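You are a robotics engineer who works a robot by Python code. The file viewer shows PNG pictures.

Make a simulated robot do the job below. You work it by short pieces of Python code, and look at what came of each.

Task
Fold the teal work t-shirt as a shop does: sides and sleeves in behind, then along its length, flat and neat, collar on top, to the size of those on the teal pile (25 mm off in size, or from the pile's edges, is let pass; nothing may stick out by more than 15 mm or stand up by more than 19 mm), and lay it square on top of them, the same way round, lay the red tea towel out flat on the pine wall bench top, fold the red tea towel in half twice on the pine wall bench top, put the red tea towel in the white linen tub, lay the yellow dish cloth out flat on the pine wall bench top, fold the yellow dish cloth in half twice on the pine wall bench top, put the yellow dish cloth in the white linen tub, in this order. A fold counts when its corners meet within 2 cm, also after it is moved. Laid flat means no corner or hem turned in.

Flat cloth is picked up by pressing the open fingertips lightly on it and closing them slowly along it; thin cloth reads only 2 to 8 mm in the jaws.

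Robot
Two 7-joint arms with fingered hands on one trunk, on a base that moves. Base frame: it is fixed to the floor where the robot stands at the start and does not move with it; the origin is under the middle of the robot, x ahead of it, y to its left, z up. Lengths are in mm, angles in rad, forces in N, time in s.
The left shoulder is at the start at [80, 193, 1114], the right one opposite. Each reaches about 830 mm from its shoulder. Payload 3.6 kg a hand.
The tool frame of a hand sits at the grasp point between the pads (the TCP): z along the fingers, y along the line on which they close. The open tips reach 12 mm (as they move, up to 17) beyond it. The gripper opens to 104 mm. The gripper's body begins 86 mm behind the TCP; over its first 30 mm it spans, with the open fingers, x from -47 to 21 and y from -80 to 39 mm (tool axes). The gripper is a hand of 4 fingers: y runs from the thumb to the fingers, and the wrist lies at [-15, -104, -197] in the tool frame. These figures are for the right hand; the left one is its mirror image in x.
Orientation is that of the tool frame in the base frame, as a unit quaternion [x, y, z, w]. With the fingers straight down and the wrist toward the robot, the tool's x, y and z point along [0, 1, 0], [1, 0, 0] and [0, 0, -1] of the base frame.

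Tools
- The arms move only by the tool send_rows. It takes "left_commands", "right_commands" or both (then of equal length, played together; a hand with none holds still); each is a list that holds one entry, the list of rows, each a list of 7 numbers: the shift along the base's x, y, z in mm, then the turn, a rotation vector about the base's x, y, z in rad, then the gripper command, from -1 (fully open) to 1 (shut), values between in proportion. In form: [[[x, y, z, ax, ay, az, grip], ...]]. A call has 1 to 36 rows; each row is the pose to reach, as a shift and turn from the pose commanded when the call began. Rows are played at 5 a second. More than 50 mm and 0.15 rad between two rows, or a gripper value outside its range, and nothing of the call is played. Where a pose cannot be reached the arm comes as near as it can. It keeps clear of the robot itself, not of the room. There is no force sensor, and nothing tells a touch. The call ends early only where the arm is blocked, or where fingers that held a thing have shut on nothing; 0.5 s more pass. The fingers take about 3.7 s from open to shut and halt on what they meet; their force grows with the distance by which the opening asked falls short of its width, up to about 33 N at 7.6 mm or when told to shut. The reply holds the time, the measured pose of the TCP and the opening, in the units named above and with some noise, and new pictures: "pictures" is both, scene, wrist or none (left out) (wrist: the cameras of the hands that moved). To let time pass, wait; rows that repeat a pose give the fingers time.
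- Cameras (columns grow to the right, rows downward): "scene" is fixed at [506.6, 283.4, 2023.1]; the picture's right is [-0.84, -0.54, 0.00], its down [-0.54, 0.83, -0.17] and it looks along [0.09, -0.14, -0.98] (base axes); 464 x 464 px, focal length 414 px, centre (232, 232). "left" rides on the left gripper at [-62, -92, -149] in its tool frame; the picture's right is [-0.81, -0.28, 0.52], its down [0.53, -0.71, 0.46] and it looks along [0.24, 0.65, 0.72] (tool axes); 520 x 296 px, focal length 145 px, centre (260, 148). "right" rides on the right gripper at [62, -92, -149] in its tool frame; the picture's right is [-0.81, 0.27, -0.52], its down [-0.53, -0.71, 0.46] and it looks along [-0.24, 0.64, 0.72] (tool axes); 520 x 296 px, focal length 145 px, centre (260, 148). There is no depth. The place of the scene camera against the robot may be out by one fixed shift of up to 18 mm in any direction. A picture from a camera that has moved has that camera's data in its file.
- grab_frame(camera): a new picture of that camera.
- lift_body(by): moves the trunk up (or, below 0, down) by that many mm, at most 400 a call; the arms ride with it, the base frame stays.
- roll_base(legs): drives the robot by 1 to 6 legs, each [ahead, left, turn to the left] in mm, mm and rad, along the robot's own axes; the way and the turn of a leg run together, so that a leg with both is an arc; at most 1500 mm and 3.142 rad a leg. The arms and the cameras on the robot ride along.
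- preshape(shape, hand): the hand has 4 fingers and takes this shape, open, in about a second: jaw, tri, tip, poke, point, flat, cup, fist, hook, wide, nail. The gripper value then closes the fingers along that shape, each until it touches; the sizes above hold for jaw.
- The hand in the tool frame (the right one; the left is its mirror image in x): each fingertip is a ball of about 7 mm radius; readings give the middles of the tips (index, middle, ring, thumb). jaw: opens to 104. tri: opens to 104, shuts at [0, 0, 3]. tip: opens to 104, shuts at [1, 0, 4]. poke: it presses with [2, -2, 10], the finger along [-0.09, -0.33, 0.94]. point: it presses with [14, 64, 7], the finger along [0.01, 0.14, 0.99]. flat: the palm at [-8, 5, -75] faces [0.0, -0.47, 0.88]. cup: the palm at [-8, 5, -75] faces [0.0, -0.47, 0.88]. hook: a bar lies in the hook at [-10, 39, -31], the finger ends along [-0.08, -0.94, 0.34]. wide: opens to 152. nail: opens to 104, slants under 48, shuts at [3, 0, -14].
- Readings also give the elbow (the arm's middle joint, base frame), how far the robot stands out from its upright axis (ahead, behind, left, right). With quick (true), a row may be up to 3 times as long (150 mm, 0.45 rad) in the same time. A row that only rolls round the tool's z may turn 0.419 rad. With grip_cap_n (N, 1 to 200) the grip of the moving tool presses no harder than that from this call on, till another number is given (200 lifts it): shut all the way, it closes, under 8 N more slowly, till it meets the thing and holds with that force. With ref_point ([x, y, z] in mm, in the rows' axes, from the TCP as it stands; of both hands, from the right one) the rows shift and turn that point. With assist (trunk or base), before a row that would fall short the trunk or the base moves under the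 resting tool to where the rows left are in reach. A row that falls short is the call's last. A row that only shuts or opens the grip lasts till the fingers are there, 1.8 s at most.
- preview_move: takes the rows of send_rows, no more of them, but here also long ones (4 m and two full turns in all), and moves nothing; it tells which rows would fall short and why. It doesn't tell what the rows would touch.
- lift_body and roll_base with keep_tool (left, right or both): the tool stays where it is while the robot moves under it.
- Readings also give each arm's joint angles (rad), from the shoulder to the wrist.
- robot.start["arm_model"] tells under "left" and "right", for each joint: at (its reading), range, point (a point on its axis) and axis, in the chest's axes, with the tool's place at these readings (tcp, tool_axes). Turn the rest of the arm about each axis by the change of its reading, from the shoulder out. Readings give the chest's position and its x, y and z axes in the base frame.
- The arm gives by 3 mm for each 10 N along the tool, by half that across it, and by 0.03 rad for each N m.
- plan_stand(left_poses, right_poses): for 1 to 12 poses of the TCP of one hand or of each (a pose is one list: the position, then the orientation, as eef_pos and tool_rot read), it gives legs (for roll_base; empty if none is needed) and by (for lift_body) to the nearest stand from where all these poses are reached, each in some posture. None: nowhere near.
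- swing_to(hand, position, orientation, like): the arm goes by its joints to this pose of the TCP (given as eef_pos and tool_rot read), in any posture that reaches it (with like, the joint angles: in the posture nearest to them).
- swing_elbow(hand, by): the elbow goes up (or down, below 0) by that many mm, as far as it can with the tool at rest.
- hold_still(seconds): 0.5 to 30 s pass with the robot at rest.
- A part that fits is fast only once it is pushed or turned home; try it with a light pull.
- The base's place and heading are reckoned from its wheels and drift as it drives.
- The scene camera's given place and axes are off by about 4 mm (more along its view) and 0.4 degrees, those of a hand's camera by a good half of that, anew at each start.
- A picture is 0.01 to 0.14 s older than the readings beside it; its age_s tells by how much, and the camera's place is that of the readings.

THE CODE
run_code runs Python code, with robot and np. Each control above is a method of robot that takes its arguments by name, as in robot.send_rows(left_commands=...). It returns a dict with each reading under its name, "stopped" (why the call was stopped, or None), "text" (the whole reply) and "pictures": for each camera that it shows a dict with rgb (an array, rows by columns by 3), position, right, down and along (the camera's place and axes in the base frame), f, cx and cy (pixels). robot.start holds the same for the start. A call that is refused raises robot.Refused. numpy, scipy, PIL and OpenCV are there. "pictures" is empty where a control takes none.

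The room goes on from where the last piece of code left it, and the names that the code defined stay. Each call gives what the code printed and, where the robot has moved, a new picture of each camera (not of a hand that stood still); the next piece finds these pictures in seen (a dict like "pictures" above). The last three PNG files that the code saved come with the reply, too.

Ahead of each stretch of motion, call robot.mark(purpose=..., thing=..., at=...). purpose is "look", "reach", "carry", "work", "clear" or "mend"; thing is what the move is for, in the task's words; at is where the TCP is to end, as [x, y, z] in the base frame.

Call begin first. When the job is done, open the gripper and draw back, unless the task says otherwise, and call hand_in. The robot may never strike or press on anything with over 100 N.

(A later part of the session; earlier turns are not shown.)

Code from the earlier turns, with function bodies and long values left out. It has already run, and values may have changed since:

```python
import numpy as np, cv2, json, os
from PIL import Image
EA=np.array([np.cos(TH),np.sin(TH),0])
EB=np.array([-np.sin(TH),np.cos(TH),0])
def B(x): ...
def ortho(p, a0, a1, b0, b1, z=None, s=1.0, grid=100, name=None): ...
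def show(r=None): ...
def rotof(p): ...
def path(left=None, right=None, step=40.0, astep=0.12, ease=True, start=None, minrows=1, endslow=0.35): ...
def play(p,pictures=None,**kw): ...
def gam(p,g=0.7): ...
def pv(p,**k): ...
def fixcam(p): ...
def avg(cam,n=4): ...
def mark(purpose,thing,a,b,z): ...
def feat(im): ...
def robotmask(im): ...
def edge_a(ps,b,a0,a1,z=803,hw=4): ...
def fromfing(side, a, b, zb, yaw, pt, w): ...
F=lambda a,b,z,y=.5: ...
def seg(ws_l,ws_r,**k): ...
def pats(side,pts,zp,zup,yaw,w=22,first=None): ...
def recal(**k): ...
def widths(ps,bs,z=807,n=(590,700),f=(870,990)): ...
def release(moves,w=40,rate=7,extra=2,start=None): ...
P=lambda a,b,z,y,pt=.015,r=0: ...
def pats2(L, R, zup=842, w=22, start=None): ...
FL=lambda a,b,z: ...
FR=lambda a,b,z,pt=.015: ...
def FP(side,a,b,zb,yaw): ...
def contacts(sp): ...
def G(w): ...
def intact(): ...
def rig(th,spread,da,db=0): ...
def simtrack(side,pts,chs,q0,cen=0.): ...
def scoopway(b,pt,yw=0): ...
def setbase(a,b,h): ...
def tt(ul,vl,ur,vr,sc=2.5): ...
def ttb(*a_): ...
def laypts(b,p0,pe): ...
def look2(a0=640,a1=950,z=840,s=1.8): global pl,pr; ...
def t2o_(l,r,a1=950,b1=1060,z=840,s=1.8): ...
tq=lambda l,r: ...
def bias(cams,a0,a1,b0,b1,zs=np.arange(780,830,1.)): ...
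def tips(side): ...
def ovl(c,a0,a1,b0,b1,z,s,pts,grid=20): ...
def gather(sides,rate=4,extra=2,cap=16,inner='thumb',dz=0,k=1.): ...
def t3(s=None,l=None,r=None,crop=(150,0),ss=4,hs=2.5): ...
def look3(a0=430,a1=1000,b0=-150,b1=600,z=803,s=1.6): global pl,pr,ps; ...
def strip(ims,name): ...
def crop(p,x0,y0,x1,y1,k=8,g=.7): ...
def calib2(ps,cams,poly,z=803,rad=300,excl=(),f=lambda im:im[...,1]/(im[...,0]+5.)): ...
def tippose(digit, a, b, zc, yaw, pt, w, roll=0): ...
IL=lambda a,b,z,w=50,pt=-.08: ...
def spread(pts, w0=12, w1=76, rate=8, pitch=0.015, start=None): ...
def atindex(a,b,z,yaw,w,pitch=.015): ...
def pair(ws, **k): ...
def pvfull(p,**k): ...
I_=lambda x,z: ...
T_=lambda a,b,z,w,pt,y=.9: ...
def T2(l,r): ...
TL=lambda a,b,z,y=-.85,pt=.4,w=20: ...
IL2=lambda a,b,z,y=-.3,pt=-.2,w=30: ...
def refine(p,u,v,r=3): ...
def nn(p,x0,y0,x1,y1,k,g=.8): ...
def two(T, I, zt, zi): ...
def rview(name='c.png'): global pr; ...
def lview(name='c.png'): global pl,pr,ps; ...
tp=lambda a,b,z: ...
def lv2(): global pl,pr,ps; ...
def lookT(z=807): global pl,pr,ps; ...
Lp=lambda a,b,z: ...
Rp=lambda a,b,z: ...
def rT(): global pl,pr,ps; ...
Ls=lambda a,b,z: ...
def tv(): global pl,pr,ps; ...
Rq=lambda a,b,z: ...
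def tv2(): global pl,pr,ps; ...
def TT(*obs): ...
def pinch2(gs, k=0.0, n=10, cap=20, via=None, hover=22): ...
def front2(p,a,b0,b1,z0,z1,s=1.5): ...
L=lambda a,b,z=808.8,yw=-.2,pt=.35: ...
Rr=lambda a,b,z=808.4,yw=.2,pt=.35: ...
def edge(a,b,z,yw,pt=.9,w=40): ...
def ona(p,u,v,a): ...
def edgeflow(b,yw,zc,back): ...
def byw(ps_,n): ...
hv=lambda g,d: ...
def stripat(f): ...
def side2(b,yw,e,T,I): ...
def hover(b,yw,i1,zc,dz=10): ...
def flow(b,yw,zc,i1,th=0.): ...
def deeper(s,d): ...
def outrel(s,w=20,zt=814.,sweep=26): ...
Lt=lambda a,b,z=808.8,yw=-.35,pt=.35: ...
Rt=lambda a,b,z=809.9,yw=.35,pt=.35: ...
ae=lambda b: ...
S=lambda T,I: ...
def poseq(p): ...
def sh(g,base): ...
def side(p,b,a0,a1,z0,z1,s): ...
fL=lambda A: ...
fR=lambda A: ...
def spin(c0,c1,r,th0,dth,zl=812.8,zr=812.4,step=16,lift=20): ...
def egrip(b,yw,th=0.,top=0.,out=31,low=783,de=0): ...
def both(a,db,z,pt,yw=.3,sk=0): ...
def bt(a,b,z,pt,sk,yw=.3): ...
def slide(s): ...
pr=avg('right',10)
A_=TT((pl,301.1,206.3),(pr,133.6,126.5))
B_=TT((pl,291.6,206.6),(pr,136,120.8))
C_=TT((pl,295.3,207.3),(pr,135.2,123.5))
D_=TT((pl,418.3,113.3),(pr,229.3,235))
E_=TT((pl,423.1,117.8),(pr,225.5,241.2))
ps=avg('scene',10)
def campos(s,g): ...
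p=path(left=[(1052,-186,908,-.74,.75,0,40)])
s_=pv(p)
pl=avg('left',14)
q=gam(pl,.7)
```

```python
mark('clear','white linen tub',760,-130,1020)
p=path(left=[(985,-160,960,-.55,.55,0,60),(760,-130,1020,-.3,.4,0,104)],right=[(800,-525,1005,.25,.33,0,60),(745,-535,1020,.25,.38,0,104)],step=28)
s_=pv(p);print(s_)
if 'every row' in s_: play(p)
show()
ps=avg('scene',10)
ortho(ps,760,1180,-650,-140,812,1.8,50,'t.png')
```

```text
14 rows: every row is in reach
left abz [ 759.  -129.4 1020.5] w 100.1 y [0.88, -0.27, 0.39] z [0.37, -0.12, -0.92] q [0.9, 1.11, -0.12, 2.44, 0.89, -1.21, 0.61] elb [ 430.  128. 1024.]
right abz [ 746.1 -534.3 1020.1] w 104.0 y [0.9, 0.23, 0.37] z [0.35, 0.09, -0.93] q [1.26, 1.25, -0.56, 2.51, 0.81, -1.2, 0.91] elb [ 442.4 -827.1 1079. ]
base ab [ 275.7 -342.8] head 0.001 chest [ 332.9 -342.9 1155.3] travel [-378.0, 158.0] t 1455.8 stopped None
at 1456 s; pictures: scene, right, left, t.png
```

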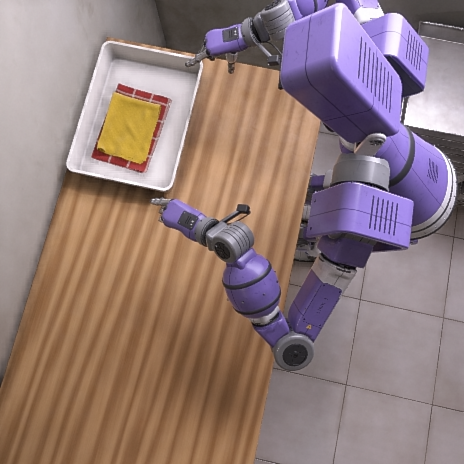

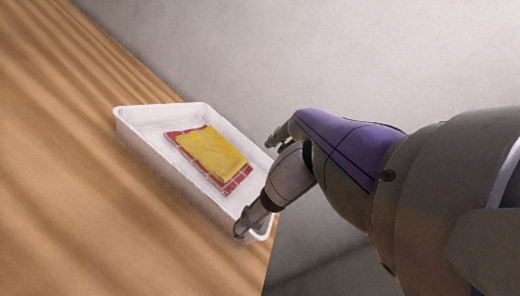

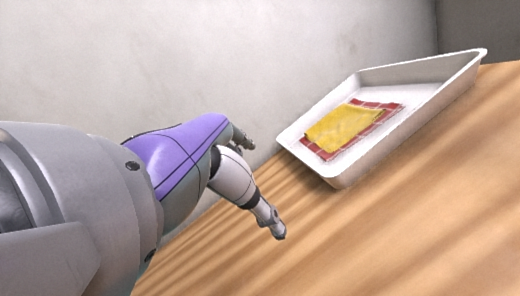

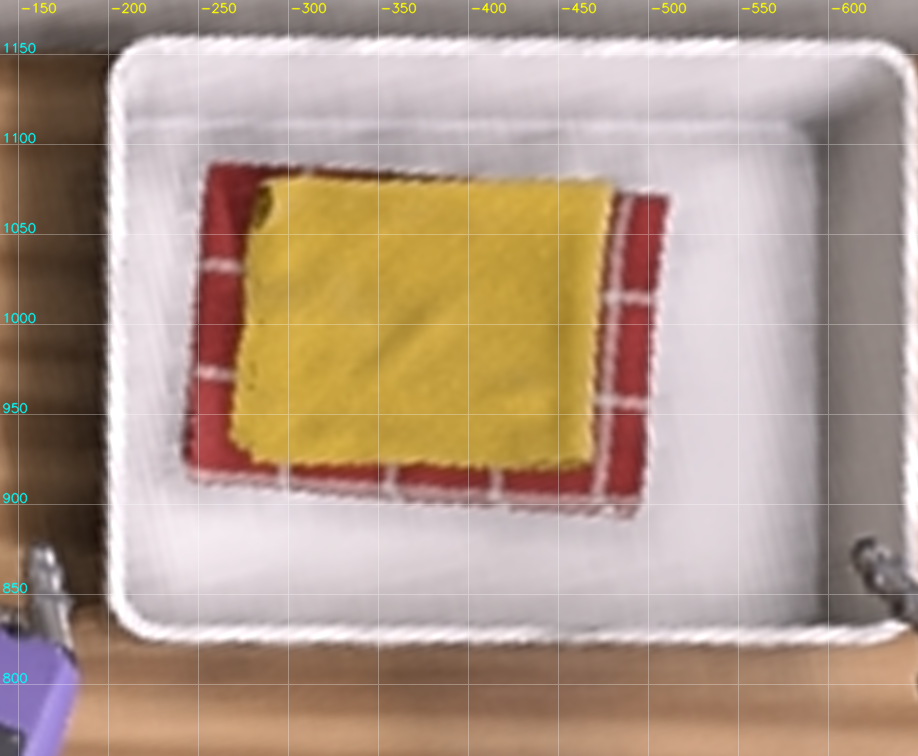

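Request:
hand_in()

```text
Handed in.
```

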